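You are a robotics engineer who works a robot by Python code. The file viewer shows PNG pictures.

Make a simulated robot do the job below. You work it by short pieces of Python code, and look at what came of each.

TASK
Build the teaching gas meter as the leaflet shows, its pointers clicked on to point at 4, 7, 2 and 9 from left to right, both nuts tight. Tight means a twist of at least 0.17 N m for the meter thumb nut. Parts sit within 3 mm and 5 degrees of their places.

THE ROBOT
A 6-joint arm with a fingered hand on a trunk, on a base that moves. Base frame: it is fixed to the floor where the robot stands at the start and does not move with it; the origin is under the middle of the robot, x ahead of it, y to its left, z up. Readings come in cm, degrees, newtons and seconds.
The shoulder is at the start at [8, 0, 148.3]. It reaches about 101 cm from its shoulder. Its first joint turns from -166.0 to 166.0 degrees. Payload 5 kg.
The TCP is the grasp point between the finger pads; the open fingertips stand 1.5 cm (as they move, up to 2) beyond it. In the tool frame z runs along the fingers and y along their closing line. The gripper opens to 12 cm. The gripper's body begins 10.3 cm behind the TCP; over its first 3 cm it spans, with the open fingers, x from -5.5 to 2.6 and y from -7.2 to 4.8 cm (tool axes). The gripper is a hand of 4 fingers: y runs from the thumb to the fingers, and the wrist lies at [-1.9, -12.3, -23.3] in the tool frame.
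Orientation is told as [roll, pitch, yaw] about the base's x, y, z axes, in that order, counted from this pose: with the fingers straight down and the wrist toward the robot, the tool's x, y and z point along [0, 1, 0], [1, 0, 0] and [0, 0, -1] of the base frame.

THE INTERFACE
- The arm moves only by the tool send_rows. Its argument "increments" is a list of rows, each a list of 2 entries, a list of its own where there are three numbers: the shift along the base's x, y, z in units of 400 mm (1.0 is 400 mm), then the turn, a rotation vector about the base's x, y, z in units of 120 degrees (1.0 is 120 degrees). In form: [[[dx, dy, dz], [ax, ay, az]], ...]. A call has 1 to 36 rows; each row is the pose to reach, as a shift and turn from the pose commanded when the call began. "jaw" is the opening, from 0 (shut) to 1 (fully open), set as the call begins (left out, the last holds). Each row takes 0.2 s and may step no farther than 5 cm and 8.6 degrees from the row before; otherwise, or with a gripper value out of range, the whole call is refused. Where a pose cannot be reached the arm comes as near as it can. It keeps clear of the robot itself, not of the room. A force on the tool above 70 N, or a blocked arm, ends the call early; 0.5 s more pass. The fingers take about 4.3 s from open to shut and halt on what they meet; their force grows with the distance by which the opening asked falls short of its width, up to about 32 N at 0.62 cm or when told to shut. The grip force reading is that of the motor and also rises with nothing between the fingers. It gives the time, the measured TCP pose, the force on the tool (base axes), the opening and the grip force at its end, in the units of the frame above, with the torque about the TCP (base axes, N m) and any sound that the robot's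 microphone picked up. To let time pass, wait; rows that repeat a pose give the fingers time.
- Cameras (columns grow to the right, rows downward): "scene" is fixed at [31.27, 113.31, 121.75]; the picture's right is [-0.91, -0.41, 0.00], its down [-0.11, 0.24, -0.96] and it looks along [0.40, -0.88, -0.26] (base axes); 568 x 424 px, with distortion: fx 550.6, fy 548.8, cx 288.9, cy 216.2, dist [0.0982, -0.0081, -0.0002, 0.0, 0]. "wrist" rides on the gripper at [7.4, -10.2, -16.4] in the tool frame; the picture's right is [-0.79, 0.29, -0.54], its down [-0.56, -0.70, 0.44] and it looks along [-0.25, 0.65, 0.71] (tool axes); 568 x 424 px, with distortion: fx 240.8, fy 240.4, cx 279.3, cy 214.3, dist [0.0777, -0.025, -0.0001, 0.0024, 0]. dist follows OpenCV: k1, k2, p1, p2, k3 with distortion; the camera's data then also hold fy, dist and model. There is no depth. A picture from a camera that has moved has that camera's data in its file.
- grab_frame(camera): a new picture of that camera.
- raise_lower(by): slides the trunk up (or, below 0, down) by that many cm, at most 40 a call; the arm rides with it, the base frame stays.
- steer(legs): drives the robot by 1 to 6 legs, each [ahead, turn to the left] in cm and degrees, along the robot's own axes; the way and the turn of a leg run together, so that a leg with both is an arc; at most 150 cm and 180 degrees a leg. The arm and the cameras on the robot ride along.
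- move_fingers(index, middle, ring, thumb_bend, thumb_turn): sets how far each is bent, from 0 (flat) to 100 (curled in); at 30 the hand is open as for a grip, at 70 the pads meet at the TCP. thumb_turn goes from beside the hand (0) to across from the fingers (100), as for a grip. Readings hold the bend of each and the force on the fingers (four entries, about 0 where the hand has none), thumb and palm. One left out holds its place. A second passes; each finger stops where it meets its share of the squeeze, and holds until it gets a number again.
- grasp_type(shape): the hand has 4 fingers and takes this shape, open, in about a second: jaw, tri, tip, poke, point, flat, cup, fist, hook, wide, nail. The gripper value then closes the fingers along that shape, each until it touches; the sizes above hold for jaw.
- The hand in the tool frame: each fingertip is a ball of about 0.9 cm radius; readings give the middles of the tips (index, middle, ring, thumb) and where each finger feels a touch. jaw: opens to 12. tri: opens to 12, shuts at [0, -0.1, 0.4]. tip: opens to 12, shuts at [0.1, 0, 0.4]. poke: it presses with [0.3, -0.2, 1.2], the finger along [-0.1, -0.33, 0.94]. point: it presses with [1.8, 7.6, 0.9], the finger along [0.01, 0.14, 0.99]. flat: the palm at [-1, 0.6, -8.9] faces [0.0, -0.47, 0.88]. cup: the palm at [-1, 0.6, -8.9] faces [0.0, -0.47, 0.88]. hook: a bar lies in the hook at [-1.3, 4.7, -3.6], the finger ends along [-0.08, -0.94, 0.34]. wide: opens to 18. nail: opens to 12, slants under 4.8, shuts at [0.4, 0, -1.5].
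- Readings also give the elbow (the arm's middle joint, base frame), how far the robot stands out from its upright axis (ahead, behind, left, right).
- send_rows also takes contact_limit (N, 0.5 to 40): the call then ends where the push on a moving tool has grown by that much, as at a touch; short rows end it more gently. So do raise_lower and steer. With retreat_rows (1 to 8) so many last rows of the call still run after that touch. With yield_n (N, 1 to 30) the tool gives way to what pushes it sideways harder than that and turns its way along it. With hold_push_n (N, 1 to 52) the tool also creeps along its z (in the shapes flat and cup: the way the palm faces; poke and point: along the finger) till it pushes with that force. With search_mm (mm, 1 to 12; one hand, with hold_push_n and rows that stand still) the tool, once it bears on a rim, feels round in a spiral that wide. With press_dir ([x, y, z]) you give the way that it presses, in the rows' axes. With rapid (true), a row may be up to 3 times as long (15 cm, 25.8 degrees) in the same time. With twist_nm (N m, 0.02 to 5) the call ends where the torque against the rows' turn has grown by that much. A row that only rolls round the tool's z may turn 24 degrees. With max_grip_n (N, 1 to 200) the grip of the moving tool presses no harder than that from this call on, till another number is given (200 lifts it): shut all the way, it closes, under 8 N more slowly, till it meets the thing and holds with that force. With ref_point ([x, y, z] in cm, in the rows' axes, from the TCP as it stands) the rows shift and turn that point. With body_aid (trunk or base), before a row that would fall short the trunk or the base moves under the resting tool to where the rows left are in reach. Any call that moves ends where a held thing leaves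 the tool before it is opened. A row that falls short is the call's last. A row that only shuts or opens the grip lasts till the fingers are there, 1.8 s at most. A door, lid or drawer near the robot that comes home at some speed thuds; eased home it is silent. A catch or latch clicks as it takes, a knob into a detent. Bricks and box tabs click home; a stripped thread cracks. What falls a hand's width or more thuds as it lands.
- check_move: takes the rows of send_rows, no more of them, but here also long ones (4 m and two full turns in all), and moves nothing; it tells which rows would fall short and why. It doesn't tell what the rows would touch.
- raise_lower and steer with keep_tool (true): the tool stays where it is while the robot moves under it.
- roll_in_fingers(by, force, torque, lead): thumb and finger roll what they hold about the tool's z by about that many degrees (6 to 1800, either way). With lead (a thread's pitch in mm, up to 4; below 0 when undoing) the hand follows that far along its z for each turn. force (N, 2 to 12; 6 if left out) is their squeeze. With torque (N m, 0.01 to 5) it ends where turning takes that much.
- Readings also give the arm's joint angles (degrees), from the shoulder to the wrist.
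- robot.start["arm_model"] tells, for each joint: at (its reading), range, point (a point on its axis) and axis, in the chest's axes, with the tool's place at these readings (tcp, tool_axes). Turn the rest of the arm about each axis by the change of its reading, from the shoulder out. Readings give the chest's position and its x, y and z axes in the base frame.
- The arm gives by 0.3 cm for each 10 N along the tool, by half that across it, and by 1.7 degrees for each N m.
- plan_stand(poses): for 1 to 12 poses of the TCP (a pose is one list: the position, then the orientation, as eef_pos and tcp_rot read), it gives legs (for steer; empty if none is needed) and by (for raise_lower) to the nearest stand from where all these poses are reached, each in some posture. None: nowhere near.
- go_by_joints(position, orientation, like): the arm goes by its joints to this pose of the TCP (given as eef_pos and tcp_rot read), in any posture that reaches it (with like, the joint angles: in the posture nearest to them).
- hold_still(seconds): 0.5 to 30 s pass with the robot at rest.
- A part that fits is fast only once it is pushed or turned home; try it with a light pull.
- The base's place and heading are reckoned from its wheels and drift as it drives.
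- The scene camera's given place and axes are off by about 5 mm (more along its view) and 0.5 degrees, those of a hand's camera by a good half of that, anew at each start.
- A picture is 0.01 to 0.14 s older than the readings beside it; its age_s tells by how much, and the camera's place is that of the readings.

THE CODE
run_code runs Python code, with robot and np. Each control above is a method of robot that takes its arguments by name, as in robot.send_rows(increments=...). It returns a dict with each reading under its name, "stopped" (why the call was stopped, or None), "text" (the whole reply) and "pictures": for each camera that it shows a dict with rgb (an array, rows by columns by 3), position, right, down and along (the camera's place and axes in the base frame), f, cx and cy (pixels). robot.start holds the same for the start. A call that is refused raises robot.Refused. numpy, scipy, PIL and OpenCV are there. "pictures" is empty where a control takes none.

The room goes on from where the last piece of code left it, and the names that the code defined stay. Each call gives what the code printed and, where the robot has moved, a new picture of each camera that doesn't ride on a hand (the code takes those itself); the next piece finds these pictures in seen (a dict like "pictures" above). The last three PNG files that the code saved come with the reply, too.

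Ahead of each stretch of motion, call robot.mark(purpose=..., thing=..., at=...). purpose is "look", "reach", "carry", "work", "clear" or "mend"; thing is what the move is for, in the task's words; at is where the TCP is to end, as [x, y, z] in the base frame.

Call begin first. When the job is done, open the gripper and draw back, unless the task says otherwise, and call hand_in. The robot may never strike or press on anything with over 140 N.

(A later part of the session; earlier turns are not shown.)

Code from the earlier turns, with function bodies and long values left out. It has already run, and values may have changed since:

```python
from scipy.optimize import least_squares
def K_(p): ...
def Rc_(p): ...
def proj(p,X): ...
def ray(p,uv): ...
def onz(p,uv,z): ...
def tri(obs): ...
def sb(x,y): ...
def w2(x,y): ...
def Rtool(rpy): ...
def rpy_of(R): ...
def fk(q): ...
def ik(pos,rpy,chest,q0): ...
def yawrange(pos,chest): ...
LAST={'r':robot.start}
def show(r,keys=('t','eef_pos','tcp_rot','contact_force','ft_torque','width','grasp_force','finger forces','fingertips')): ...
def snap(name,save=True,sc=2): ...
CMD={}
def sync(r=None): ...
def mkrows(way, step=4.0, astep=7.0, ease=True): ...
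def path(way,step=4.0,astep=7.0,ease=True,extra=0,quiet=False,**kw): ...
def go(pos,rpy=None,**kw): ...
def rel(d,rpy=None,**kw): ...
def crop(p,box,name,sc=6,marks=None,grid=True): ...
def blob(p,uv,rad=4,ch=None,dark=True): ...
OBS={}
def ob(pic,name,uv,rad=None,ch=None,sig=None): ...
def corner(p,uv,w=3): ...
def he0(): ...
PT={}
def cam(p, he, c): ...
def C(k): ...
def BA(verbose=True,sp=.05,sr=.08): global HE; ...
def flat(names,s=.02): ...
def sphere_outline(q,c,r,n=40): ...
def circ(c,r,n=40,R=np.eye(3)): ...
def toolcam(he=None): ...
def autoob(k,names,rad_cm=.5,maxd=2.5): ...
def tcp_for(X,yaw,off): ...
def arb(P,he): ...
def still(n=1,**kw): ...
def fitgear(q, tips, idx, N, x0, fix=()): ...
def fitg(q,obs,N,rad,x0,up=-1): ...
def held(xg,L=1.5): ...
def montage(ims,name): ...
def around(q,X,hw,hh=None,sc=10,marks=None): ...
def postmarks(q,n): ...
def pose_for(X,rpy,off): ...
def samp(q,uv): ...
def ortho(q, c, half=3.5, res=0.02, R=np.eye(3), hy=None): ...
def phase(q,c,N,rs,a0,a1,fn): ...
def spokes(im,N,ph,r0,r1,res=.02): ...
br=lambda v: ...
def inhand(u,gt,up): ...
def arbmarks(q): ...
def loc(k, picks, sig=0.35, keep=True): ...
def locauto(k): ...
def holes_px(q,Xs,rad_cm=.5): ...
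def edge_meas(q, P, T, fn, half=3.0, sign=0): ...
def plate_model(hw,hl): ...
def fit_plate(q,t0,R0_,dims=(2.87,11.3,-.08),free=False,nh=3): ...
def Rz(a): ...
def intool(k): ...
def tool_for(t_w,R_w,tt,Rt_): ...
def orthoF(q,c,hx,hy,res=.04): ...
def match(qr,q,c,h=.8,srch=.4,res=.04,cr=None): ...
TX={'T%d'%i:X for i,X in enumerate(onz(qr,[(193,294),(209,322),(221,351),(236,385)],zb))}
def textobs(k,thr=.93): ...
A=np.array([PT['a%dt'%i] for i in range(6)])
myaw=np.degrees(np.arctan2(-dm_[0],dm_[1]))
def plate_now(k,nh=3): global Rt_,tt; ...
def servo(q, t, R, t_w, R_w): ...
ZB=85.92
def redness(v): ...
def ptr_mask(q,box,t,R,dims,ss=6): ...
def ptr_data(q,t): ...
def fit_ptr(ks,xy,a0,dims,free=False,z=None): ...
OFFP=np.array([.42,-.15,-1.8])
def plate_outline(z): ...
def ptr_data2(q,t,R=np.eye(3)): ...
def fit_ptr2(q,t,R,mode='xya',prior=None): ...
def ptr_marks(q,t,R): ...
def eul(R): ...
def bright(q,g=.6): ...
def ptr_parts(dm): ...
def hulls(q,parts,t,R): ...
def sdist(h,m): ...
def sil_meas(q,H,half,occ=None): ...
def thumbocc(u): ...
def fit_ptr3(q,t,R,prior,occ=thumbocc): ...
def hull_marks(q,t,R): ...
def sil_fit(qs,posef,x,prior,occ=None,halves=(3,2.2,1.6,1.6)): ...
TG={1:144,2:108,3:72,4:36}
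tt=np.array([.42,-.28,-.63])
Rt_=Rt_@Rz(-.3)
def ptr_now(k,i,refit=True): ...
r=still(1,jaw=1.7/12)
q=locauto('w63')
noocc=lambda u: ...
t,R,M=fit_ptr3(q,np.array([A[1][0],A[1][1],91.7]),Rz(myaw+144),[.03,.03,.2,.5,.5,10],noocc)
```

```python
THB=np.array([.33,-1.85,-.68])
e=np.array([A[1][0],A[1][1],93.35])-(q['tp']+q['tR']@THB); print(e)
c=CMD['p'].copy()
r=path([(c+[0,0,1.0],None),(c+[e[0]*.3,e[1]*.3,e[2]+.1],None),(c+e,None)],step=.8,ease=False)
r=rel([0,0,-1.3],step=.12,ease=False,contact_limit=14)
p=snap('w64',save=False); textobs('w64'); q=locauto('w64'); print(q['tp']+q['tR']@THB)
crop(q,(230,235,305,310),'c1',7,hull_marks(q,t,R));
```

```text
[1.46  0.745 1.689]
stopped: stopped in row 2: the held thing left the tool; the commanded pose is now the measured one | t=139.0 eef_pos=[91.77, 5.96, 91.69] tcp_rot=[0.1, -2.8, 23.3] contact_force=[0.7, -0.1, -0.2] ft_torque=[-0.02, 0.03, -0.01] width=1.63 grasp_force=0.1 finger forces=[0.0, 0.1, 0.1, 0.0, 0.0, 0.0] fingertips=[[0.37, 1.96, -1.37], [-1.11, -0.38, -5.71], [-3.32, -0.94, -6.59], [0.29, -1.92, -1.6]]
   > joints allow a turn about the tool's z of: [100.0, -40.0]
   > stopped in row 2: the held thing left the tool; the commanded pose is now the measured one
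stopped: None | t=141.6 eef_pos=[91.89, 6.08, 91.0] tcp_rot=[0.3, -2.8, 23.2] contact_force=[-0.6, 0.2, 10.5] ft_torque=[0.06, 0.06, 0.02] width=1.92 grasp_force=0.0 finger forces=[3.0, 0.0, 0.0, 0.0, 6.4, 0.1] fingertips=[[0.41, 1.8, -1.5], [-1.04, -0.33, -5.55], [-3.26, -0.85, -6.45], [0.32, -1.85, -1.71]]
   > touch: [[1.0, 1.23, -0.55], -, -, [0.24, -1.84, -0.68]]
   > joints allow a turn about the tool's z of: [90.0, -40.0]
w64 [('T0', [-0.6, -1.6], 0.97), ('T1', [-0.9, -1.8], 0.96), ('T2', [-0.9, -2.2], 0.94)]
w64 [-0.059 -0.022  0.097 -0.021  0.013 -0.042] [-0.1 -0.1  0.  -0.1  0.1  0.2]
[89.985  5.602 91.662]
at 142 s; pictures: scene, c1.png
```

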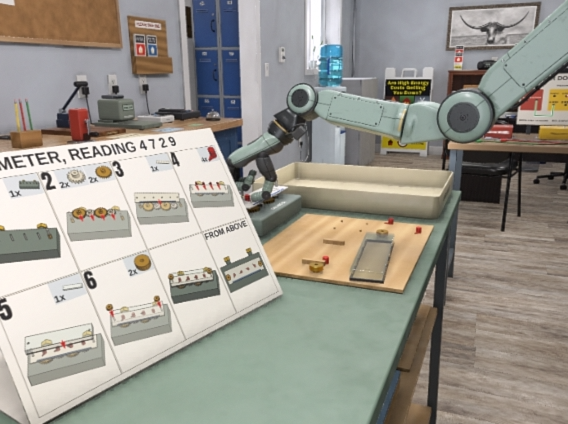

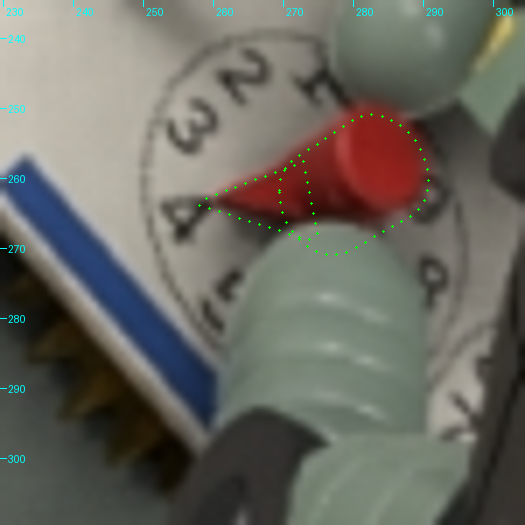

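```python
for k in('w61','w64'):
    for n in TX: OBS.pop((k,n),None)
def dial_center(q,i,z=91.65,arc=(20,200)):
    # centre of the printed dial ring, from its dark line
    c=np.array([A[i][0],A[i][1],z]); a=np.radians(np.arange(*arc,3.)); rad=2.15
    for it in range(2):
        rs=np.arange(rad-.22,rad+.221,.01); D=np.c_[np.cos(a),np.sin(a),0*a]
        V=samp(q,proj(q,(c+D[:,None]*rs[None,:,None]).reshape(-1,3)).reshape(len(a),-1,2)).mean(2)
        bg=np.linspace(V[:,:3].mean(1),V[:,-3:].mean(1),len(rs)).T; W=np.clip(bg-V,0,None); ok=W.max(1)>10; W=np.clip(W-.5*W.max(1)[:,None],0,None)
        P=(c+D*((W*rs).sum(1)/(W.sum(1)+1e-9))[:,None])[ok]
        s=least_squares(lambda x:np.r_[np.linalg.norm(P[:,:2]-x[:2],axis=1)-x[2],(x[2]-RING[0])*RING[1]]/.015,np.r_[c[:2],rad],loss='cauchy'); c[:2]=s.x[:2]; rad=s.x[2]
    return c,rad
RING=(2.15,0.01)
for k,i in(('w52',1),('w52',2),('w53',1),('w53',2)): print(k,i,dial_center(C(k),i,arc=(0,360)),A[i])
for k in('w63','w64'): print(k,dial_center(C(k),1))
occ2=lambda u:(u[:,1]>262+((u[:,0]-276.5)/14.5)**2*9)&(u[:,0]>262)&(u[:,0]<291)
t2,R2,M=fit_ptr3(q,t,R,[.2,.2,.03,.5,.5,10],occ2); print(t2,eul(R2)-[0,0,myaw])
t3,R3,M=fit_ptr3(C('w63'),t,R,[.2,.2,.03,.5,.5,10],occ2); print(t3,eul(R3)-[0,0,myaw])
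montage([crop(q,(245,240,300,280),None,11,hull_marks(q,t2,R2)),spokes(ortho(q,t2+[0,0,.12],2.4,.011,Rz(myaw)),1,144,1.6,2.3,.011)],'c1')
```

```text
w52 1 (array([91.393,  6.271, 91.65 ]), np.float64(2.0843081589285872)) [91.429  6.323 92.545]
w52 2 (array([91.64 ,  1.891, 91.65 ]), np.float64(2.0847248430886522)) [91.653  1.9   92.532]
w53 1 (array([91.386,  6.274, 91.65 ]), np.float64(2.10190551278859)) [91.429  6.323 92.545]
w53 2 (array([91.635,  1.878, 91.65 ]), np.float64(2.0976277872740026)) [91.653  1.9   92.532]
w63 (array([91.449,  6.235, 91.65 ]), np.float64(2.174265823979943))
w64 (array([91.44 ,  6.313, 91.65 ]), np.float64(2.1281314666733646))
  fit [ 0.001 -0.087 -0.007 -0.024 -0.018  2.79 ] sd [0.031 0.019 0.029 0.488 0.497 0.925] err 0.22
[91.488  6.362 91.863] [  0.028   0.044 144.9  ]
  fit [-0.015  0.002 -0.007  0.008  0.017 -0.321] sd [0.031 0.018 0.029 0.49  0.497 0.999] err 0.19
[91.45   6.279 91.863] [  0.057   0.081 141.788]
at 142 s; pictures: c1.png
```

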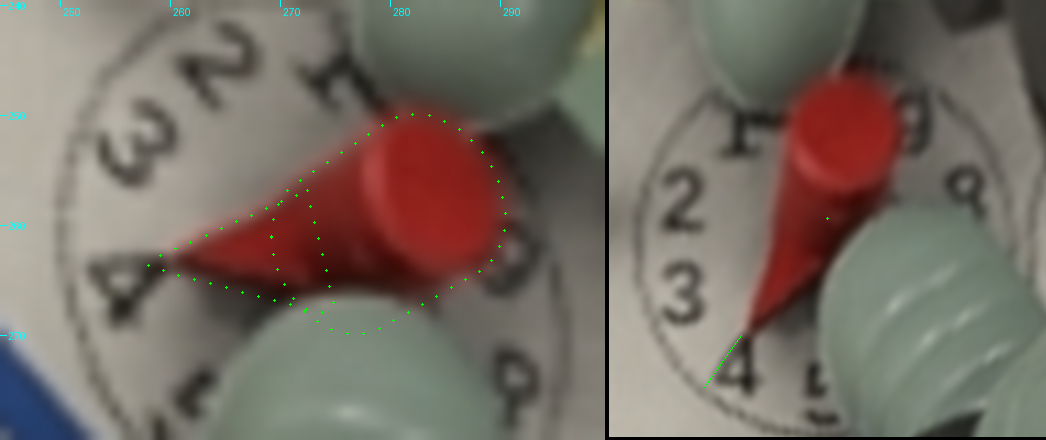

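```python
class Stop(Exception): pass
def must(r):
    if r['stopped']: raise Stop(r['stopped'])
    return r
rp=rpy_of(CMD['R']); tg=pose_for([A[1][0],A[1][1],93.4],rp,THB); c=CMD['p'].copy()
r=must(path([([c[0],c[1],92.2],None),(np.r_[c[:2]*.75+tg[:2]*.25,tg[2]+.15],None),(tg,None)],step=.9,ease=False))
r=rel([0,0,-1.5],step=.12,ease=False,contact_limit=14)
p=snap('w65',save=False); textobs('w65'); q=locauto('w65'); print(q['tp']+q['tR']@THB)
for n in TX: OBS.pop(('w65',n),None)
crop(q,(230,235,305,310),'c1',7,hull_marks(q,t,R));
```

```text
stopped: None | t=143.1 eef_pos=[93.36, 6.77, 92.92] tcp_rot=[0.1, -2.7, 23.2] contact_force=[0.5, -0.1, 0.1] ft_torque=[-0.01, -0.01, -0.01] width=1.8 grasp_force=0.1 finger forces=[0.0, 0.0, 0.0, 0.0, 0.0, 0.0] fingertips=[[0.41, 1.8, -1.5], [-1.04, -0.33, -5.55], [-3.26, -0.85, -6.45], [0.32, -1.91, -1.6]]
   > joints allow a turn about the tool's z of: [90.0, -30.0]
stopped: stopped in row 12: the force on the tool changed by as much as was asked; the commanded pose now lies on the row's line, as far along as the tool got | t=146.0 eef_pos=[93.46, 6.91, 92.64] tcp_rot=[0.1, -2.7, 23.2] contact_force=[-0.1, -0.8, 5.3] ft_torque=[-0.03, 0.09, 0.03] width=1.81 grasp_force=0.0 finger forces=[0.1, 0.0, 0.0, 0.1, 5.6, 0.1] fingertips=[[0.41, 1.8, -1.5], [-1.04, -0.33, -5.55], [-3.26, -0.85, -6.45], [0.32, -1.91, -1.6]]
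   > touch: [-, -, -, [0.32, -1.89, -0.6]]
   > joints allow a turn about the tool's z of: [90.0, -30.0]
   > heard: snap
   > stopped in row 12: the force on the tool changed by as much as was asked; the commanded pose now lies on the row's line, as far along as the tool got
w65 [('T0', [-0.3, -1.4], 0.99)]
w65 [-0.015 -0.013 -0.    -0.001  0.001  0.001] [-0.  0.]
[91.485  6.424 93.205]
at 146 s; pictures: scene, c1.png
```

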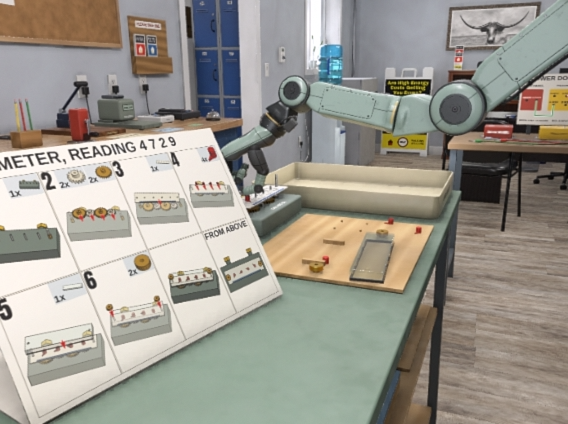

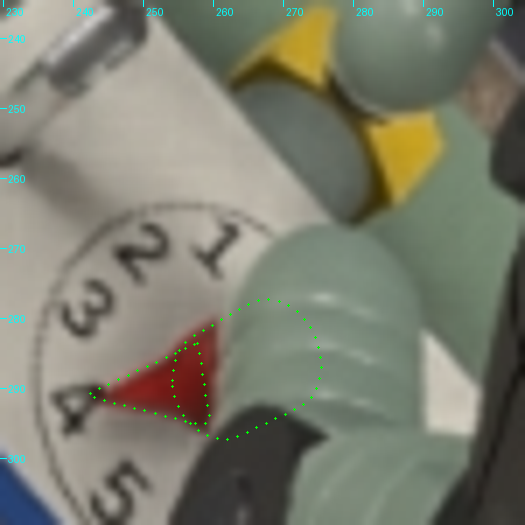

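```python
tg2=pose_for([A[1][0],A[1][1],91.82],rp,[.42,-.2,-.63]); c=CMD['p'].copy()
r=must(path([(c+[0,0,.45],None),(np.r_[tg2[:2],c[2]+.35],None),(tg2,None)],step=.8,ease=False))
p=snap('w66',save=False); textobs('w66'); q=locauto('w66')
t2,R2,M=fit_ptr3(q,np.array([A[1][0],A[1][1],91.8]),R,[.03,.03,.2,.5,.5,10],occ2); print(t2,eul(R2)-[0,0,myaw])
r=still(3,jaw=0,max_grip_n=6)
r=rel([0,0,.4],step=.05,ease=False,contact_limit=2.5)
p=snap('w67',save=False); textobs('w67'); q2=locauto('w67')
montage([crop(q,(245,240,300,280),None,9,hull_marks(q,t2,R2)),crop(q2,(245,240,300,280),None,9,hull_marks(q2,t2,R2))],'c1')
```

```text
stopped: None | t=147.7 eef_pos=[91.77, 5.93, 91.05] tcp_rot=[0.2, -2.8, 23.2] contact_force=[-0.6, -0.3, 4.3] ft_torque=[0.0, 0.02, 0.03] width=1.98 grasp_force=0.1 finger forces=[1.2, 0.0, 0.1, 0.0, 2.6, 0.0] fingertips=[[0.41, 1.8, -1.5], [-1.04, -0.33, -5.55], [-3.26, -0.85, -6.45], [0.26, -1.84, -1.65]]
   > touch: [[0.88, 1.28, -0.54], -, -, [0.26, -1.83, -0.67]]
   > joints allow a turn about the tool's z of: [90.0, -40.0]
w66 [('T0', [0.1, 0.3], 0.97), ('T1', [-0.0, 0.3], 0.96), ('T2', [-0.0, 0.3], 0.96)]
w66 [ 0.001  0.082  0.044 -0.016  0.004 -0.014] [-0.1 -0.1 -0.  -0.   0.1  0.1]
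  fit [-0.011  0.005  0.026 -0.033  0.003  2.81 ] sd [0.026 0.017 0.042 0.485 0.497 0.892] err 0.19
[91.435  6.313 91.826] [  0.02    0.065 144.92 ]
stopped: None | t=153.5 eef_pos=[91.62, 5.89, 91.05] tcp_rot=[0.1, -3.0, 23.2] contact_force=[1.8, 0.1, 4.6] ft_torque=[0.03, 0.03, 0.01] width=1.76 grasp_force=0.1 finger forces=[2.5, 0.0, 0.0, 0.1, 2.4, 0.1] fingertips=[[0.39, 1.77, -1.41], [-1.04, -0.33, -5.55], [-3.26, -0.85, -6.45], [0.36, -1.9, -1.69]]
   > mean force: [0.01, 0.19, 4.75]
   > touch: [[0.93, 1.24, -0.57], -, -, [0.31, -1.85, -0.69]]
   > joints allow a turn about the tool's z of: [90.0, -40.0]
stopped: None | t=155.6 eef_pos=[91.7, 5.93, 91.25] tcp_rot=[0.2, -2.6, 23.3] contact_force=[-0.1, 0.5, -0.6] ft_torque=[0.0, 0.01, 0.06] width=1.76 grasp_force=0.0 finger forces=[0.1, 0.1, 0.1, 0.0, 0.1, 0.0] fingertips=[[0.39, 1.77, -1.41], [-1.04, -0.33, -5.55], [-3.26, -0.85, -6.45], [0.32, -1.76, -1.71]]
   > joints allow a turn about the tool's z of: [100.0, -40.0]
w67 [('T0', [-0.0, -0.5], 0.97), ('T1', [-0.1, -0.6], 0.95), ('T2', [-0.1, -0.6], 0.95)]
w67 [-0.02   0.033  0.025 -0.007  0.003 -0.015] [-0.1 -0.1 -0.  -0.   0.   0.1]
at 156 s; pictures: scene, c1.png
```

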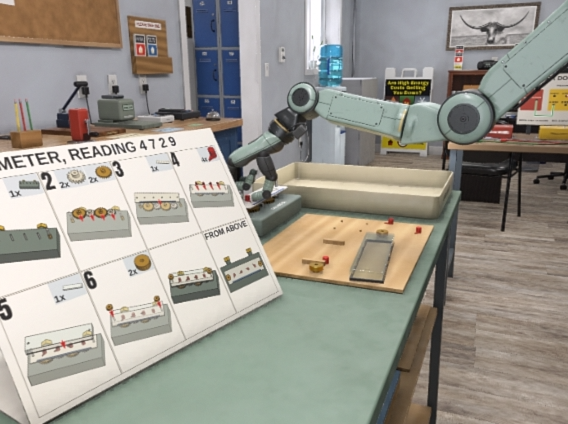

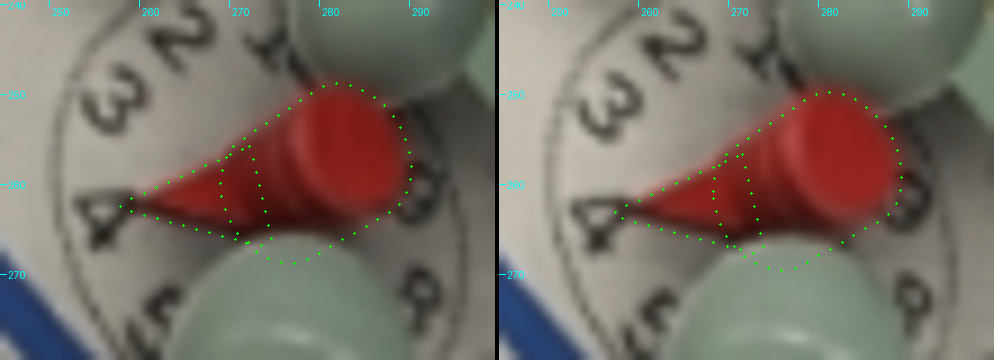

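```python
for k in('w66','w63'):
    for n in TX: OBS.pop((k,n),None)
r=still(2,jaw=0.01,max_grip_n=8)
if r['finger forces'][0]>2:
    r=rel([0,0,.4],step=.05,ease=False,contact_limit=2.5)
p=snap('w67',save=False); textobs('w67'); q2=locauto('w67')
montage([crop(q2,(245,240,300,280),None,9,hull_marks(q2,t2,R2))],'c1')
```

```text
stopped: None | t=159.7 eef_pos=[91.8, 5.92, 91.19] tcp_rot=[0.1, -2.6, 23.3] contact_force=[3.1, 1.3, -0.2] ft_torque=[0.0, 0.0, -0.01] width=0.7 grasp_force=8.1 finger forces=[7.0, 0.0, 0.0, 0.1, 4.7, 0.1] fingertips=[[0.5, 1.21, -1.49], [-1.13, -0.47, -6.49], [-3.19, -0.79, -7.3], [0.31, -1.43, -1.67]]
   > mean force: [1.18, 0.3, 0.06]
   > touch: [[0.49, 0.4, -1.57], -, -, [0.41, -0.51, -1.63]]
   > joints allow a turn about the tool's z of: [100.0, -40.0]
stopped: stopped in row 9: the force on the tool changed by as much as was asked; the commanded pose now lies on the row's line, as far along as the tool got | t=162.0 eef_pos=[91.63, 5.85, 91.27] tcp_rot=[0.1, -2.6, 23.3] contact_force=[1.3, 0.0, -0.3] ft_torque=[-0.02, 0.02, -0.02] width=0.6 grasp_force=7.7 finger forces=[6.2, 0.1, 0.1, 0.0, 5.7, 0.0] fingertips=[[0.58, 1.27, -1.42], [-1.03, -0.32, -6.92], [-3.3, -0.6, -7.79], [0.31, -1.43, -1.67]]
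   > touch: [[0.53, 0.44, -1.47], -, -, [0.35, -0.67, -1.59]]
   > joints allow a turn about the tool's z of: [100.0, -40.0]
   > stopped in row 9: the force on the tool changed by as much as was asked; the commanded pose now lies on the row's line, as far along as the tool got
w67 [('T0', [-0.4, 1.2], 0.99), ('T1', [-0.2, 1.5], 0.98), ('T2', [-0.1, 1.7], 0.97)]
w67 [ 0.073  0.114 -0.    -0.    -0.003 -0.001] [-0.   0.  -0.  -0.1  0.   0. ]
at 162 s; pictures: scene, c1.png
```

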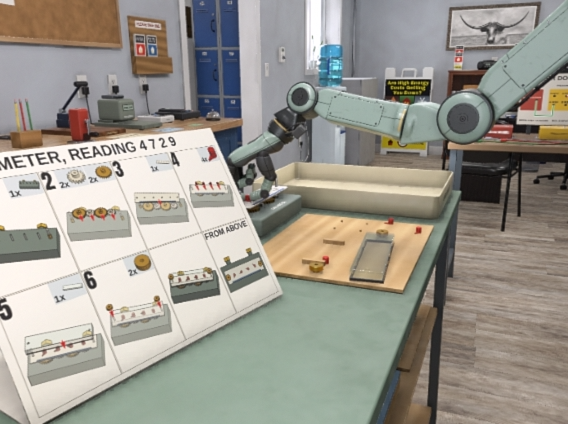

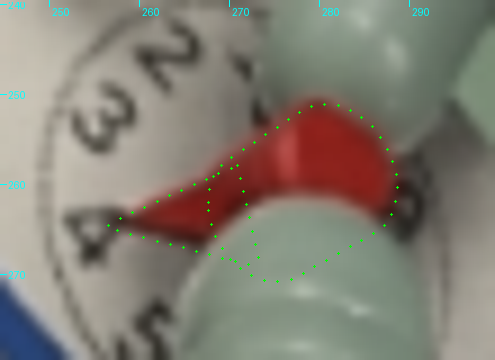

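```python
for n in TX: OBS.pop(('w67',n),None)
robot.mark(purpose='clear',thing='pointer',at=list(CMD['p']+[-2,0,2.5]))
r=still(2,jaw=2.15/12)
g=np.array([54.57,-4.03,ZB+1.2]); rp=[0,-2.8,-17]
robot.mark(purpose='reach',thing='pointer',at=list(pose_for(g,rp,OFFP)))
c=CMD['p'].copy()
way=[(c+[0,0,2.2],None),(c+[-5,-1.5,3.0],[0,-2.8,18]),(pose_for(g+[4,1,4.5],rp,OFFP),rp),(pose_for(g+[0,0,1.7],rp,OFFP),rp)]
print(robot.check_move(increments=mkrows(way,3.3)[0])['text'].split('\n')[0])
r=must(path(way,step=3.3))
p=snap('w68',save=False); autoob('w68',['n1','n2']); q=locauto('w68')
t,R,M=fit_ptr3(q,g-[0,0,1.2],Rz(68.3),[.1,.1,.01,.01,.01,3],lambda u:(u[:,1]>265+((u[:,0]-275)/14.5)**2*9)&(u[:,0]>259)&(u[:,0]<291)); print(t,eul(R))
crop(q,(120,150,330,320),'c1',4,hull_marks(q,t,R));
```

```text
stopped: None | t=163.7 eef_pos=[91.72, 6.02, 91.22] tcp_rot=[0.1, -2.6, 23.3] contact_force=[1.0, -0.1, 0.4] ft_torque=[-0.01, 0.0, 0.02] width=2.33 grasp_force=0.1 finger forces=[0.0, 0.0, 0.0, 0.1, 0.0, 0.0] fingertips=[[0.46, 2.13, -1.54], [-1.13, -0.5, -5.64], [-3.37, -0.8, -6.67], [0.2, -2.11, -1.55]]
   > mean force: [0.18, 0.19, -0.2]
   > joints allow a turn about the tool's z of: [100.0, -40.0]
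would fall short: row 14 (row 14: the arm would meet the robot's body; short by 1.6 cm and 0.0 degrees; the last pose is in reach with the trunk moved by -5.0 cm; with body_aid the robot looks for a place from which the rows are in reach)
stopped: None | t=167.0 eef_pos=[56.04, -4.09, 88.06] tcp_rot=[-0.2, -2.9, -16.7] contact_force=[-0.1, 0.3, 0.5] ft_torque=[0.0, 0.04, 0.0] width=2.25 grasp_force=0.0 finger forces=[0.0, 0.0, 0.0, 0.0, 0.0, 0.0] fingertips=[[0.42, 2.01, -1.53], [-1.13, -0.5, -5.64], [-3.3, -0.82, -6.5], [0.2, -2.11, -1.55]]
   > out of reach, approached as far as the arm can: row 14 (row 14: the arm would meet the robot's body; short by 1.7 cm and 0.0 degrees)
   > joints allow a turn about the tool's z of: [70.0, 0.0]
w68 n1 [0.16 0.51] | 
w68 [ 0.03   0.026  0.017  0.003 -0.003 -0.001] [-0. -0.]
  fit [ 0.036  0.018 -0.     0.    -0.    -0.356] sd [0.033 0.021 0.01  0.01  0.01  1.173] err 0.07
[54.566 -3.99  85.92 ] [ 0.    -0.    67.944]
at 167 s; pictures: scene, c1.png
```

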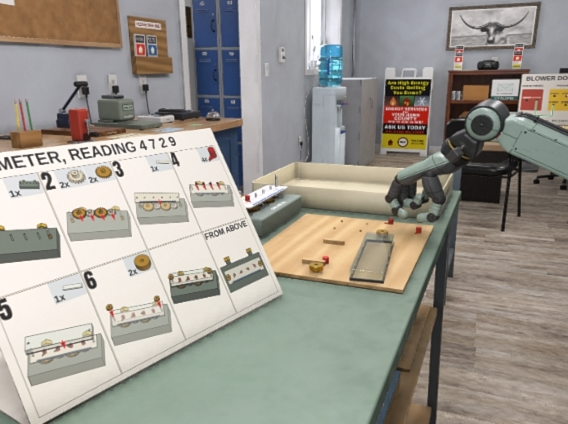

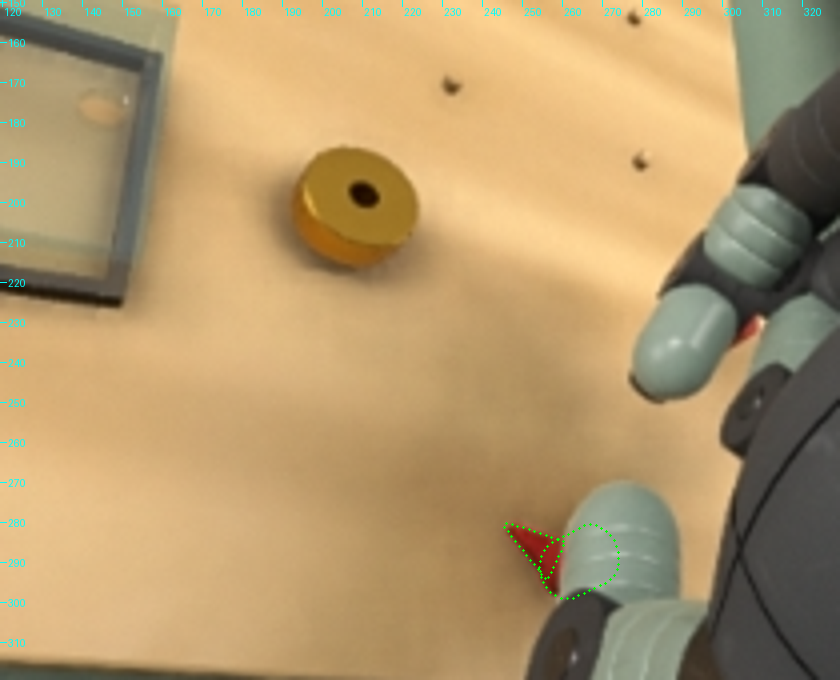

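```python
OBS[('w68','n1')]=(OBS[('w68','n1')][0],.35)
sync()
def chk(way,**k): return robot.check_move(increments=mkrows(way,**k)[0])['text'].split('\n')[0]
for y in(-50,-40,-30,-17,0,15):
    rp=[0,-2.8,y]; print(y,chk([(pose_for(g+[0,0,1.7],rp,OFFP),rp),(pose_for(g+[0,0,-.3],rp,OFFP),rp)],step=1)[:330])
```

```text
-50 every row is in reach
-40 would fall short: row 2, 3, 4, 5, 6, 7 (row 2: the arm would meet the robot's body; short by 0.6 cm and 8.0 degrees; the last pose is in reach with the trunk moved by -5.0 cm; with body_aid the robot looks for a place from which the rows are in reach)
-30 would fall short: row 1, 2, 3, 4, 5 (row 1: the arm would meet the robot's body; short by 0.4 cm and 3.0 degrees; the last pose is in reach with the trunk moved by -5.0 cm; with body_aid the robot looks for a place from which the rows are in reach)
-17 would fall short: row 1, 2, 3, 4, 5 (row 1: the arm would meet the robot's body; short by 0.5 cm and 0.0 degrees; the last pose is in reach with the trunk moved by -10.0 cm; with body_aid the robot looks for a place from which the rows are in reach)
0 would fall short: row 1, 2, 3, 4, 5, 6 (row 1: the arm would meet the robot's body; short by 0.3 cm and 3.0 degrees; the last pose is in reach with the trunk moved by -10.0 cm; with body_aid the robot looks for a place from which the rows are in reach)
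15 would fall short: row 2, 3, 4, 5, 6, 7, 8 (row 2: the arm would meet the robot's body; short by 0.5 cm and 9.0 degrees; another posture of the arm reaches the last pose; with body_aid the robot looks for a place from which the rows are in reach)
at 167 s; pictures: scene
```

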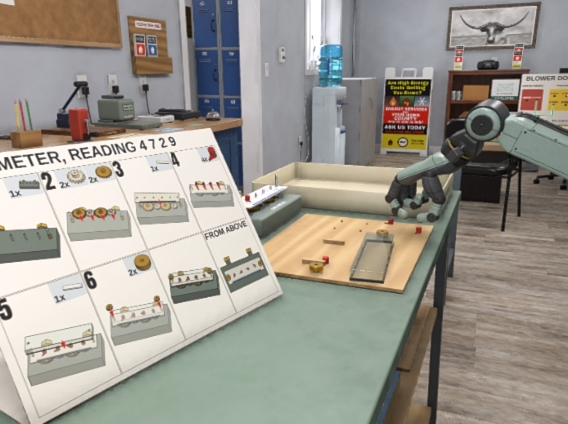

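```python
occH=lambda u:(u[:,1]>265+((u[:,0]-275)/14.5)**2*9)&(u[:,0]>259)&(u[:,0]<291)
def pick_ptr(k,g,ang,feat):
    global tt,Rt_
    p=snap(k+'a',save=False); autoob(k+'a',feat); q=locauto(k+'a')
    t,R,M=fit_ptr3(q,np.array([g[0],g[1],ZB]),Rz(ang),[.1,.1,.01,.01,.01,2],occH); print(t,eul(R))
    e=t+[0,0,1.2]-(q['tp']+q['tR']@OFFP); print(e); assert np.abs(e[:2]).max()<.5
    c=CMD['p'].copy()
    r=path([(c+[e[0],e[1],-.4],None),(c+[e[0],e[1],e[2]+.1],None)],step=.3,ease=False,contact_limit=2.5)
    if r['eef_pos'][2]>85.65: raise Stop('high')
    r=still(3,jaw=0,max_grip_n=12)
    if min(r['finger forces'][0],r['finger forces'][4])<5: raise Stop('grip')
    p=snap(k+'b',save=False); autoob(k+'b',feat); q=locauto(k+'b')
    t,R,M=fit_ptr3(q,np.r_[(q['tp']+q['tR']@[.42,-.28,-.6])[:2],ZB],R,[.15,.15,.01,.01,.01,20]); print(t,eul(R))
    tt,Rt_=q['tR'].T@(t-q['tp']),q['tR'].T@R; print('tt',tt)
    for kk in list(OBS):
        if kk[0] in(k+'a',k+'b'): del OBS[kk]
    return q,t,R
rp=[0,-2.8,-51]; c=CMD['p'].copy()
way=[(c+[-.1,0,0],[0,-2.8,-38]),(pose_for(g+[0,0,1.7],rp,OFFP),rp)]; print(chk(way))
r=must(path(way))
q,t,R=pick_ptr('w69',g,68.2,['n1'])
crop(bright(q),(245,235,300,280),'c1',11,hull_marks(q,t,R));
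```

```text
every row is in reach
stopped: None | t=168.7 eef_pos=[54.5, -4.45, 87.14] tcp_rot=[0.3, -2.9, -51.5] contact_force=[-0.1, -0.7, 0.1] ft_torque=[-0.02, -0.02, 0.0] width=2.25 grasp_force=0.0 finger forces=[0.0, 0.0, 0.0, 0.0, 0.1, 0.0] fingertips=[[0.42, 2.01, -1.53], [-1.13, -0.5, -5.64], [-3.3, -0.82, -6.5], [0.2, -2.11, -1.55]]
   > joints allow a turn about the tool's z of: [40.0, -10.0]
w69a n1 [-0.81 -1.08] | 
w69a [-0.076 -0.031 -0.023 -0.004  0.004  0.007] [0. 0.]
  fit [ 0.069  0.029 -0.001 -0.    -0.    -0.808] sd [0.024 0.014 0.01  0.01  0.01  0.907] err 0.17
[54.568 -3.955 85.919] [-0.    -0.    67.392]
[-0.058  0.017 -1.792]
stopped: None | t=170.2 eef_pos=[54.37, -4.47, 85.38] tcp_rot=[0.2, -2.9, -51.4] contact_force=[-0.5, -0.4, 1.0] ft_torque=[-0.01, -0.01, 0.01] width=2.24 grasp_force=0.0 finger forces=[0.1, 0.1, 0.1, 0.0, 0.3, 0.0] fingertips=[[0.42, 2.01, -1.53], [-1.13, -0.5, -5.64], [-3.3, -0.82, -6.5], [0.2, -2.11, -1.55]]
   > touch: [-, -, -, [0.17, -2.22, -0.62]]
   > joints allow a turn about the tool's z of: [40.0, 0.0]
stopped: None | t=172.1 eef_pos=[54.37, -4.47, 85.39] tcp_rot=[0.3, -2.9, -51.4] contact_force=[1.0, -0.1, -0.3] ft_torque=[0.02, -0.02, 0.03] width=0.55 grasp_force=11.7 finger forces=[9.7, 0.0, 0.0, 0.0, 9.5, 0.1] fingertips=[[0.46, 1.03, -1.52], [-1.11, -0.46, -6.73], [-3.29, -0.73, -7.52], [0.27, -1.58, -1.69]]
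   > mean force: [-0.17, 0.02, 0.22]
   > touch: [[0.44, 0.41, -1.52], -, -, [0.39, -0.8, -1.61]]
   > joints allow a turn about the tool's z of: [40.0, 0.0]
w69b n1 [0.11 0.07] | 
w69b [ 0.006  0.005  0.001 -0.     0.    -0.   ] [-0. -0.]
  fit [ 0.022  0.035 -0.001  0.     0.     6.046] sd [0.019 0.016 0.01  0.01  0.01  1.026] err 0.16
[54.508 -3.86  85.919] [-0.     0.    73.439]
tt [ 0.422 -0.324 -0.555]
at 172 s; pictures: scene, c1.png
```

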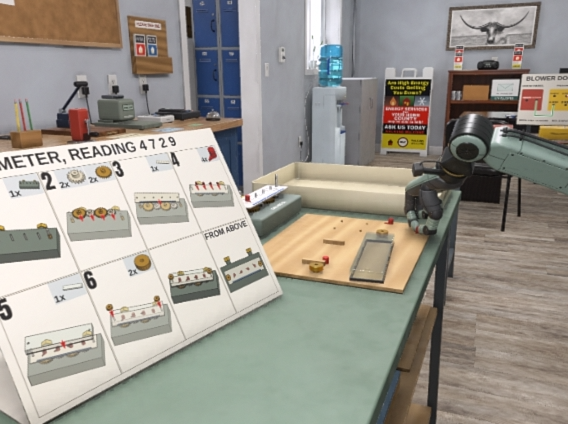

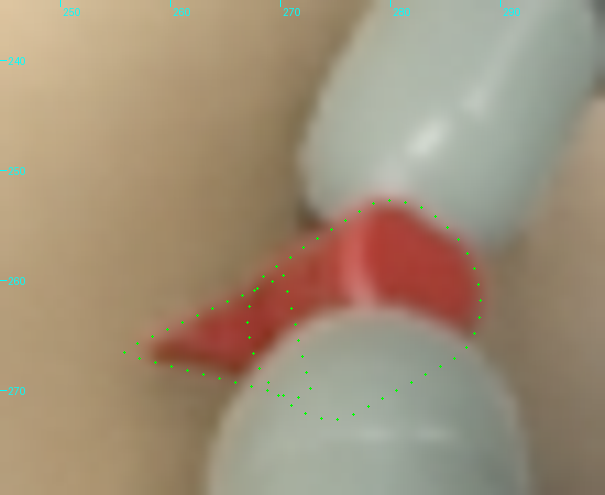

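```python
tt=tt+[0,.035,0]; Rt_=Rt_@Rz(1.5)
tg,rp=tool_for(A[2]+[0,0,.4],Rz(myaw+TG[2]),tt,Rt_); print(tg,rp)
robot.mark(purpose='carry',thing='pointer',at=list(tg-[0,0,1.1]))
c=CMD['p'].copy()
way=[(c+[.1,0,1.5],None),(c+[4,.5,4.5],None),([80,0,94],rp),(tg+[-1.2,-.1,1.4],rp),(tg+[0,-.08,0],rp)]; print(chk(way,step=3))
r=must(path(way,step=3))
p=snap('w70',save=False); q,t,R=ptr_now('w70',2)
t1,R1,M=fit_ptr3(q,np.array([A[1][0],A[1][1],91.8]),Rz(myaw+144),[.03,.03,.2,.5,.5,10],None); print('D1',t1,eul(R1)-[0,0,myaw])
crop(q,(185,185,305,305),'c1',6,np.vstack([hull_marks(q,t,R),hull_marks(q,t1,R1)]));
```

```text
[91.843  1.41  92.39 ] [  0.12   -2.747 -15.534]
every row is in reach
stopped: None | t=175.6 eef_pos=[91.95, 1.33, 92.5] tcp_rot=[0.3, -2.8, -16.1] contact_force=[-0.4, 1.2, 0.6] ft_torque=[0.0, -0.02, -0.02] width=0.55 grasp_force=12.0 finger forces=[9.5, 0.1, 0.0, 0.0, 9.6, 0.0] fingertips=[[0.46, 1.03, -1.52], [-1.15, -0.35, -6.96], [-3.28, -0.51, -7.78], [0.27, -1.58, -1.69]]
   > touch: [[0.52, 0.36, -1.52], -, -, [0.41, -0.81, -1.58]]
   > joints allow a turn about the tool's z of: [60.0, -80.0]
w70 [('T0', [-0.2, -1.2], 0.99), ('T1', [-0.3, -1.2], 0.98)]
w70 [-0.04   0.029 -0.01   0.     0.001 -0.008] [-0.1 -0.   0.   0. ]
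off [ 0.084 -0.032  0.471] ang [-0.107 -0.063 -0.611]
  fit [ 0.015  0.031 -0.003 -0.412 -0.408 -1.156] sd [0.026 0.018 0.02  1.484 1.896 1.171] err 0.15
refit off [ 0.054 -0.019  0.469] [-0.514 -0.477 -1.764]
  fit [-0.014 -0.04  -0.003 -0.053  0.118  1.473] sd [0.027 0.008 0.049 0.444 0.49  0.803] err 0.14
D1 [91.465  6.348 91.797] [ -0.051   0.119 145.473]
at 176 s; pictures: scene, c1.png
```

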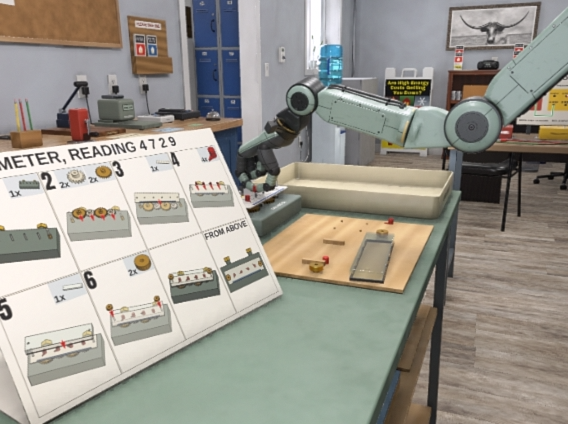

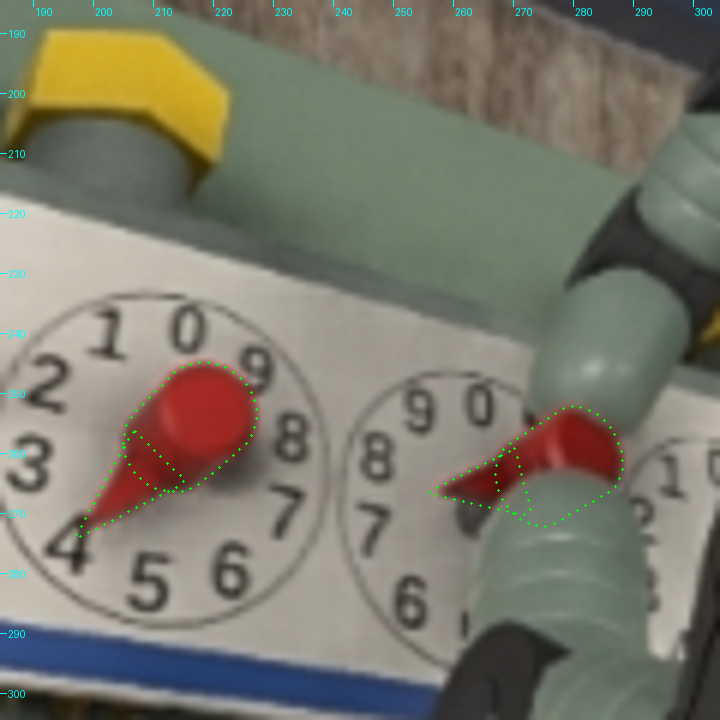

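```python
def seat_ptr(k,i,q,t,dyaw=0):
    e=A[i]-t; c=CMD['p'].copy(); rp=rpy_of(Rz(dyaw)@CMD['R'])
    r=path([(c+[e[0],e[1],e[2]+.25],rp),(c+[e[0],e[1],91.83-t[2]],rp)],step=.15,ease=False,contact_limit=3)
    p=snap(k,save=False); q,t,R=ptr_now(k,i)
    return q,t,R
def release_ptr(k,i):
    r=still(2,jaw=2.15/12)
    p=snap(k,save=False); textobs(k); q=locauto(k)
    t,R,M=fit_ptr3(q,np.array([A[i][0],A[i][1],91.85]),Rz(myaw+TG[i]),[.04,.04,.1,.5,.5,10],occH); print('released',t,eul(R)-[0,0,myaw+TG[i]])
    montage([crop(q,(235,230,305,295),None,7,hull_marks(q,t,R)),spokes(ortho(q,t+[0,0,.12],2.4,.011,Rz(myaw)),1,TG[i],1.6,2.3,.011)],'c1')
    return q,t,R
q,t,R=seat_ptr('w71',2,q,t)
if t[2]<92.0: q,t,R=release_ptr('w72',2)
```

```text
stopped: None | t=177.5 eef_pos=[91.95, 1.41, 91.37] tcp_rot=[0.5, -2.9, -16.1] contact_force=[0.5, 0.5, 1.3] ft_torque=[-0.01, 0.01, -0.02] width=0.55 grasp_force=11.6 finger forces=[9.8, 0.1, 0.0, 0.1, 9.9, 0.0] fingertips=[[0.46, 1.03, -1.52], [-1.15, -0.35, -6.96], [-3.28, -0.51, -7.78], [0.27, -1.58, -1.69]]
   > touch: [[0.47, 0.36, -1.47], -, -, [0.41, -0.82, -1.57]]
   > joints allow a turn about the tool's z of: [60.0, -80.0]
w71 [('T0', [-0.1, -1.6], 0.97), ('T1', [-0.1, -1.4], 0.96)]
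w71 [-0.054  0.034 -0.029  0.001 -0.001  0.004] [-0.   0.1 -0.  -0. ]
off [ 0.042  0.04  -0.692] ang [-0.165 -0.085 -0.641]
  fit [ 0.001  0.019 -0.002  0.048 -0.18  -1.625] sd [0.028 0.018 0.02  1.465 1.894 1.167] err 0.18
refit off [ 0.022  0.038 -0.694] [-0.112 -0.269 -2.266]
stopped: None | t=179.2 eef_pos=[91.94, 1.4, 91.33] tcp_rot=[0.5, -2.9, -16.1] contact_force=[0.3, 0.0, -0.2] ft_torque=[0.05, 0.0, 0.0] width=2.27 grasp_force=0.1 finger forces=[0.0, 0.0, 0.1, 0.0, 0.1, 0.0] fingertips=[[0.41, 1.95, -1.51], [-1.18, -0.4, -5.62], [-3.27, -0.77, -6.62], [0.28, -2.13, -1.55]]
   > mean force: [0.13, -0.04, 0.31]
   > joints allow a turn about the tool's z of: [60.0, -80.0]
w72 [('T0', [-0.1, -1.6], 0.95)]
w72 [-0.053  0.035 -0.026  0.001 -0.001 -0.002] [-0.  0.]
  fit [-0.004 -0.028  0.03  -0.047 -0.018 -0.988] sd [0.034 0.016 0.043 0.481 0.496 0.858] err 0.13
released [91.681  1.907 91.88 ] [-0.047 -0.018 -0.988]
at 179 s; pictures: scene, c1.png
```

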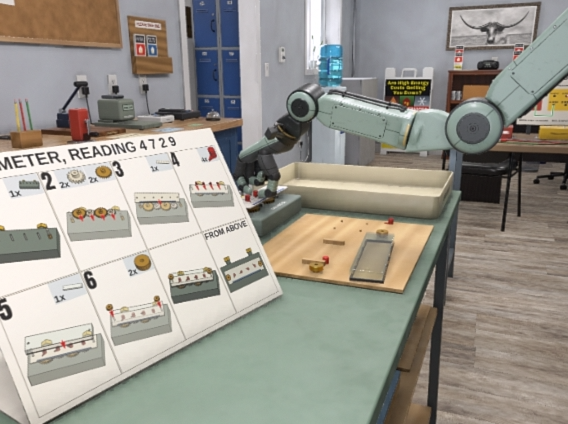

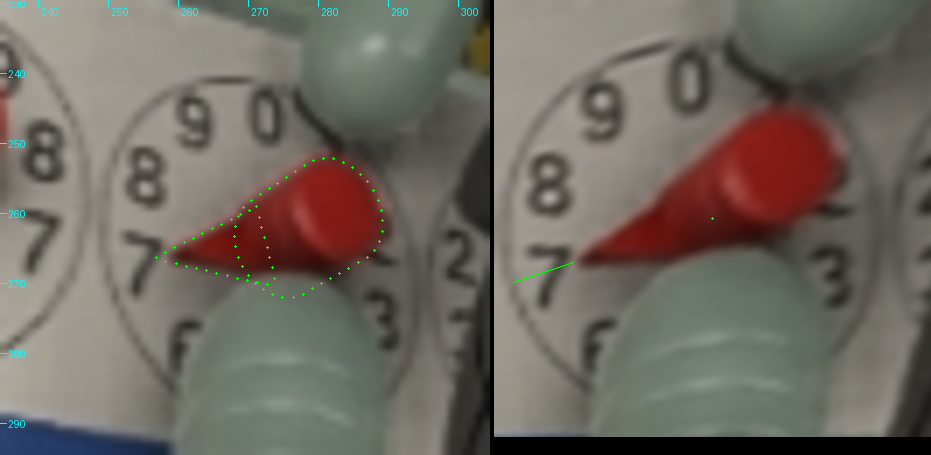

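```python
def press_ptr(i,q):
    th=np.array(LAST['r']['fingertips'][3])+[0,0,.98]
    e=np.array([A[i][0],A[i][1],93.4])-(q['tp']+q['tR']@th); c=CMD['p'].copy()
    robot.mark(purpose='work',thing='pointer',at=list(c+e-[0,0,.35]))
    must(path([(c+[0,0,.9],None),(c+[e[0]*.25,e[1]*.25,e[2]+.15],None),(c+e,None)],step=.9,ease=False))
    return rel([0,0,-1.45],step=.2,ease=False,contact_limit=14)
r=press_ptr(2,q)
print('tray',tri([(C('w2'),w2(626,229)),(C('w1'),w2(408,116)),(C('w6'),(343,42))])[0],onz(C('w2'),[w2(500,560),w2(560,390)],91.3))
```

```text
stopped: None | t=180.5 eef_pos=[93.68, 0.99, 92.82] tcp_rot=[0.5, -2.9, -16.1] contact_force=[0.1, 0.0, 1.3] ft_torque=[0.01, 0.0, 0.04] width=2.2 grasp_force=0.1 finger forces=[0.0, 0.0, 0.1, 0.0, 0.0, 0.1] fingertips=[[0.41, 1.95, -1.51], [-1.06, -0.41, -5.59], [-3.35, -0.74, -6.45], [0.33, -2.16, -1.72]]
   > joints allow a turn about the tool's z of: [50.0, -70.0]
stopped: stopped in row 8: the force on the tool changed by as much as was asked; the commanded pose now lies on the row's line, as far along as the tool got | t=183.0 eef_pos=[93.7, 0.95, 92.61] tcp_rot=[0.6, -2.9, -16.1] contact_force=[-0.4, 0.4, 6.8] ft_torque=[0.05, 0.09, 0.02] width=2.19 grasp_force=0.1 finger forces=[0.0, 0.0, 0.0, 0.0, 5.9, 0.1] fingertips=[[0.41, 1.95, -1.51], [-1.06, -0.41, -5.59], [-3.35, -0.74, -6.45], [0.34, -2.11, -1.6]]
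   > touch: [-, -, -, [0.28, -2.26, -0.55]]
   > joints allow a turn about the tool's z of: [50.0, -70.0]
   > heard: snap
   > stopped in row 8: the force on the tool changed by as much as was asked; the commanded pose now lies on the row's line, as far along as the tool got
tray [101.964 -16.241  90.8  ] [[ 61.445 -17.131  91.3  ]
 [ 75.094 -16.454  91.3  ]]
at 183 s; pictures: scene
```

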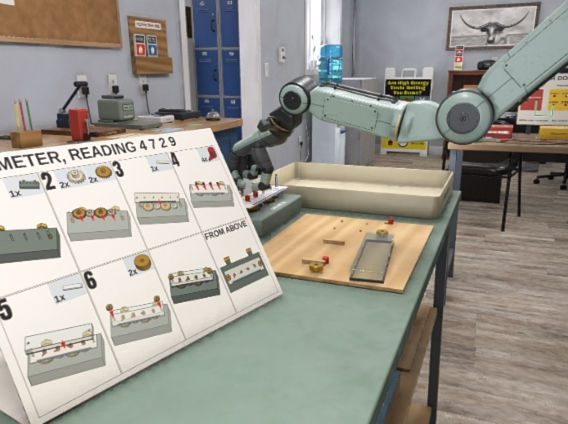

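```python
g=np.array([61.81,-8.365,ZB+1.2]); rp=[0,-2.8,-50]
robot.mark(purpose='reach',thing='pointer',at=list(pose_for(g,rp,OFFP)))
c=CMD['p'].copy()
way=[(c+[0,0,1.3],None),(c+[-6,-1.0,1.8],[0,-2.8,-18]),(c+[-14,-3.5,1.0],[0,-2.8,-30]),(pose_for(g+[2.5,.5,4.0],rp,OFFP),rp),(pose_for(g+[0,0,1.7],rp,OFFP),rp)]
s=chk(way+[(pose_for(g,rp,OFFP),rp)],step=3.3); print(s); assert s.startswith('every')
r=must(path(way,step=3.0))
q,t,R=pick_ptr('w73',g,10.5,['n1'])
crop(bright(q),(245,230,300,280),'c1',11,hull_marks(q,t,R));
```

```text
every row is in reach
stopped: None | t=186.3 eef_pos=[61.59, -8.61, 86.64] tcp_rot=[-0.1, -2.7, -49.8] contact_force=[-0.1, 0.4, -0.8] ft_torque=[0.02, -0.04, -0.01] width=2.2 grasp_force=0.0 finger forces=[0.1, 0.0, 0.0, 0.0, 0.0, 0.0] fingertips=[[0.41, 1.95, -1.51], [-1.06, -0.41, -5.59], [-3.35, -0.74, -6.45], [0.34, -2.11, -1.6]]
   > joints allow a turn about the tool's z of: [50.0, -130.0]
w73a n1 [-2.71 -0.91] | 
Traceback (most recent call last):
  File "code36", line 12, in locauto
    return loc(k,{n:v[0] for (kk,n),v in OBS.items() if kk==k},sig=.15,keep=False)
  File "code34", line 5, in loc
    s=least_squares(lambda c:np.r_[((proj(cam(PIC[k],HE,c),X)-U)/sig).ravel(),c/np.array([.06]*3+[.07]*3)],np.zeros(6))
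  File "code34", line 5, in <lambda>
    s=least_squares(lambda c:np.r_[((proj(cam(PIC[k],HE,c),X)-U)/sig).ravel(),c/np.array([.06]*3+[.07]*3)],np.zeros(6))
                                     ~~~~^^^^^^^^^^^^^^^^^^^^
  File "code2", line 11, in proj
    X=np.atleast_2d(np.array(X,float)); Xc=(X-p['position'])@Rc_(p).T
                                            ~^~~~~~~~~~~~~~
ValueError: operands could not be broadcast together with shapes (1,0) (3,)
at 186 s; pictures: scene
```

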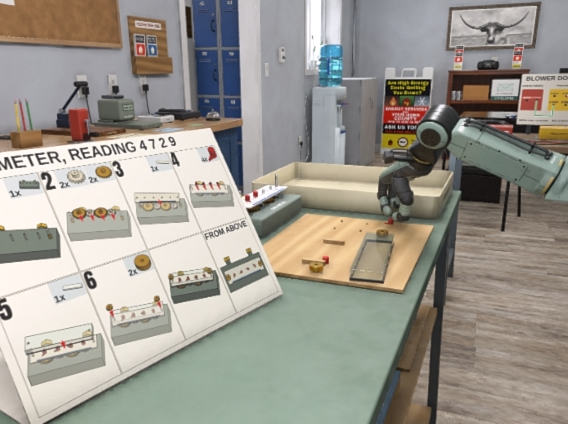

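```python
def locauto(k):
    o={n:v[0] for (kk,n),v in OBS.items() if kk==k}
    return loc(k,o,sig=.15 if any(n[0]!='n' for n in o) else .4,keep=False) if o else C(k)
q=C('w73a'); print(CMD['p'],q['tp'],LAST['r']['chest position'])
autoob('w73a',['n1'],maxd=5); q=locauto('w73a')
t,R,M=fit_ptr3(q,g-[0,0,1.2],Rz(10.5),[.1,.1,.01,.01,.01,2],occH); print(t,eul(R))
crop(q,(0,170,330,400),'c1',3,np.vstack([hull_marks(q,t,R),proj(q,PT['n1'])]));
```

```text
[61.641 -8.817 87.029] [61.574 -8.667 86.645] [10.02, 0.12, 141.29]
w73a n1 [-2.71 -0.91] | 
w73a [-0.08  -0.081  0.006  0.002 -0.001  0.022] [0.2 0.1]
  fit [ 0.045  0.097 -0.002 -0.    -0.    -1.037] sd [0.016 0.018 0.01  0.01  0.01  1.   ] err 0.14
[61.837 -8.262 85.918] [-0.    -0.     9.463]
at 186 s; pictures: c1.png
```

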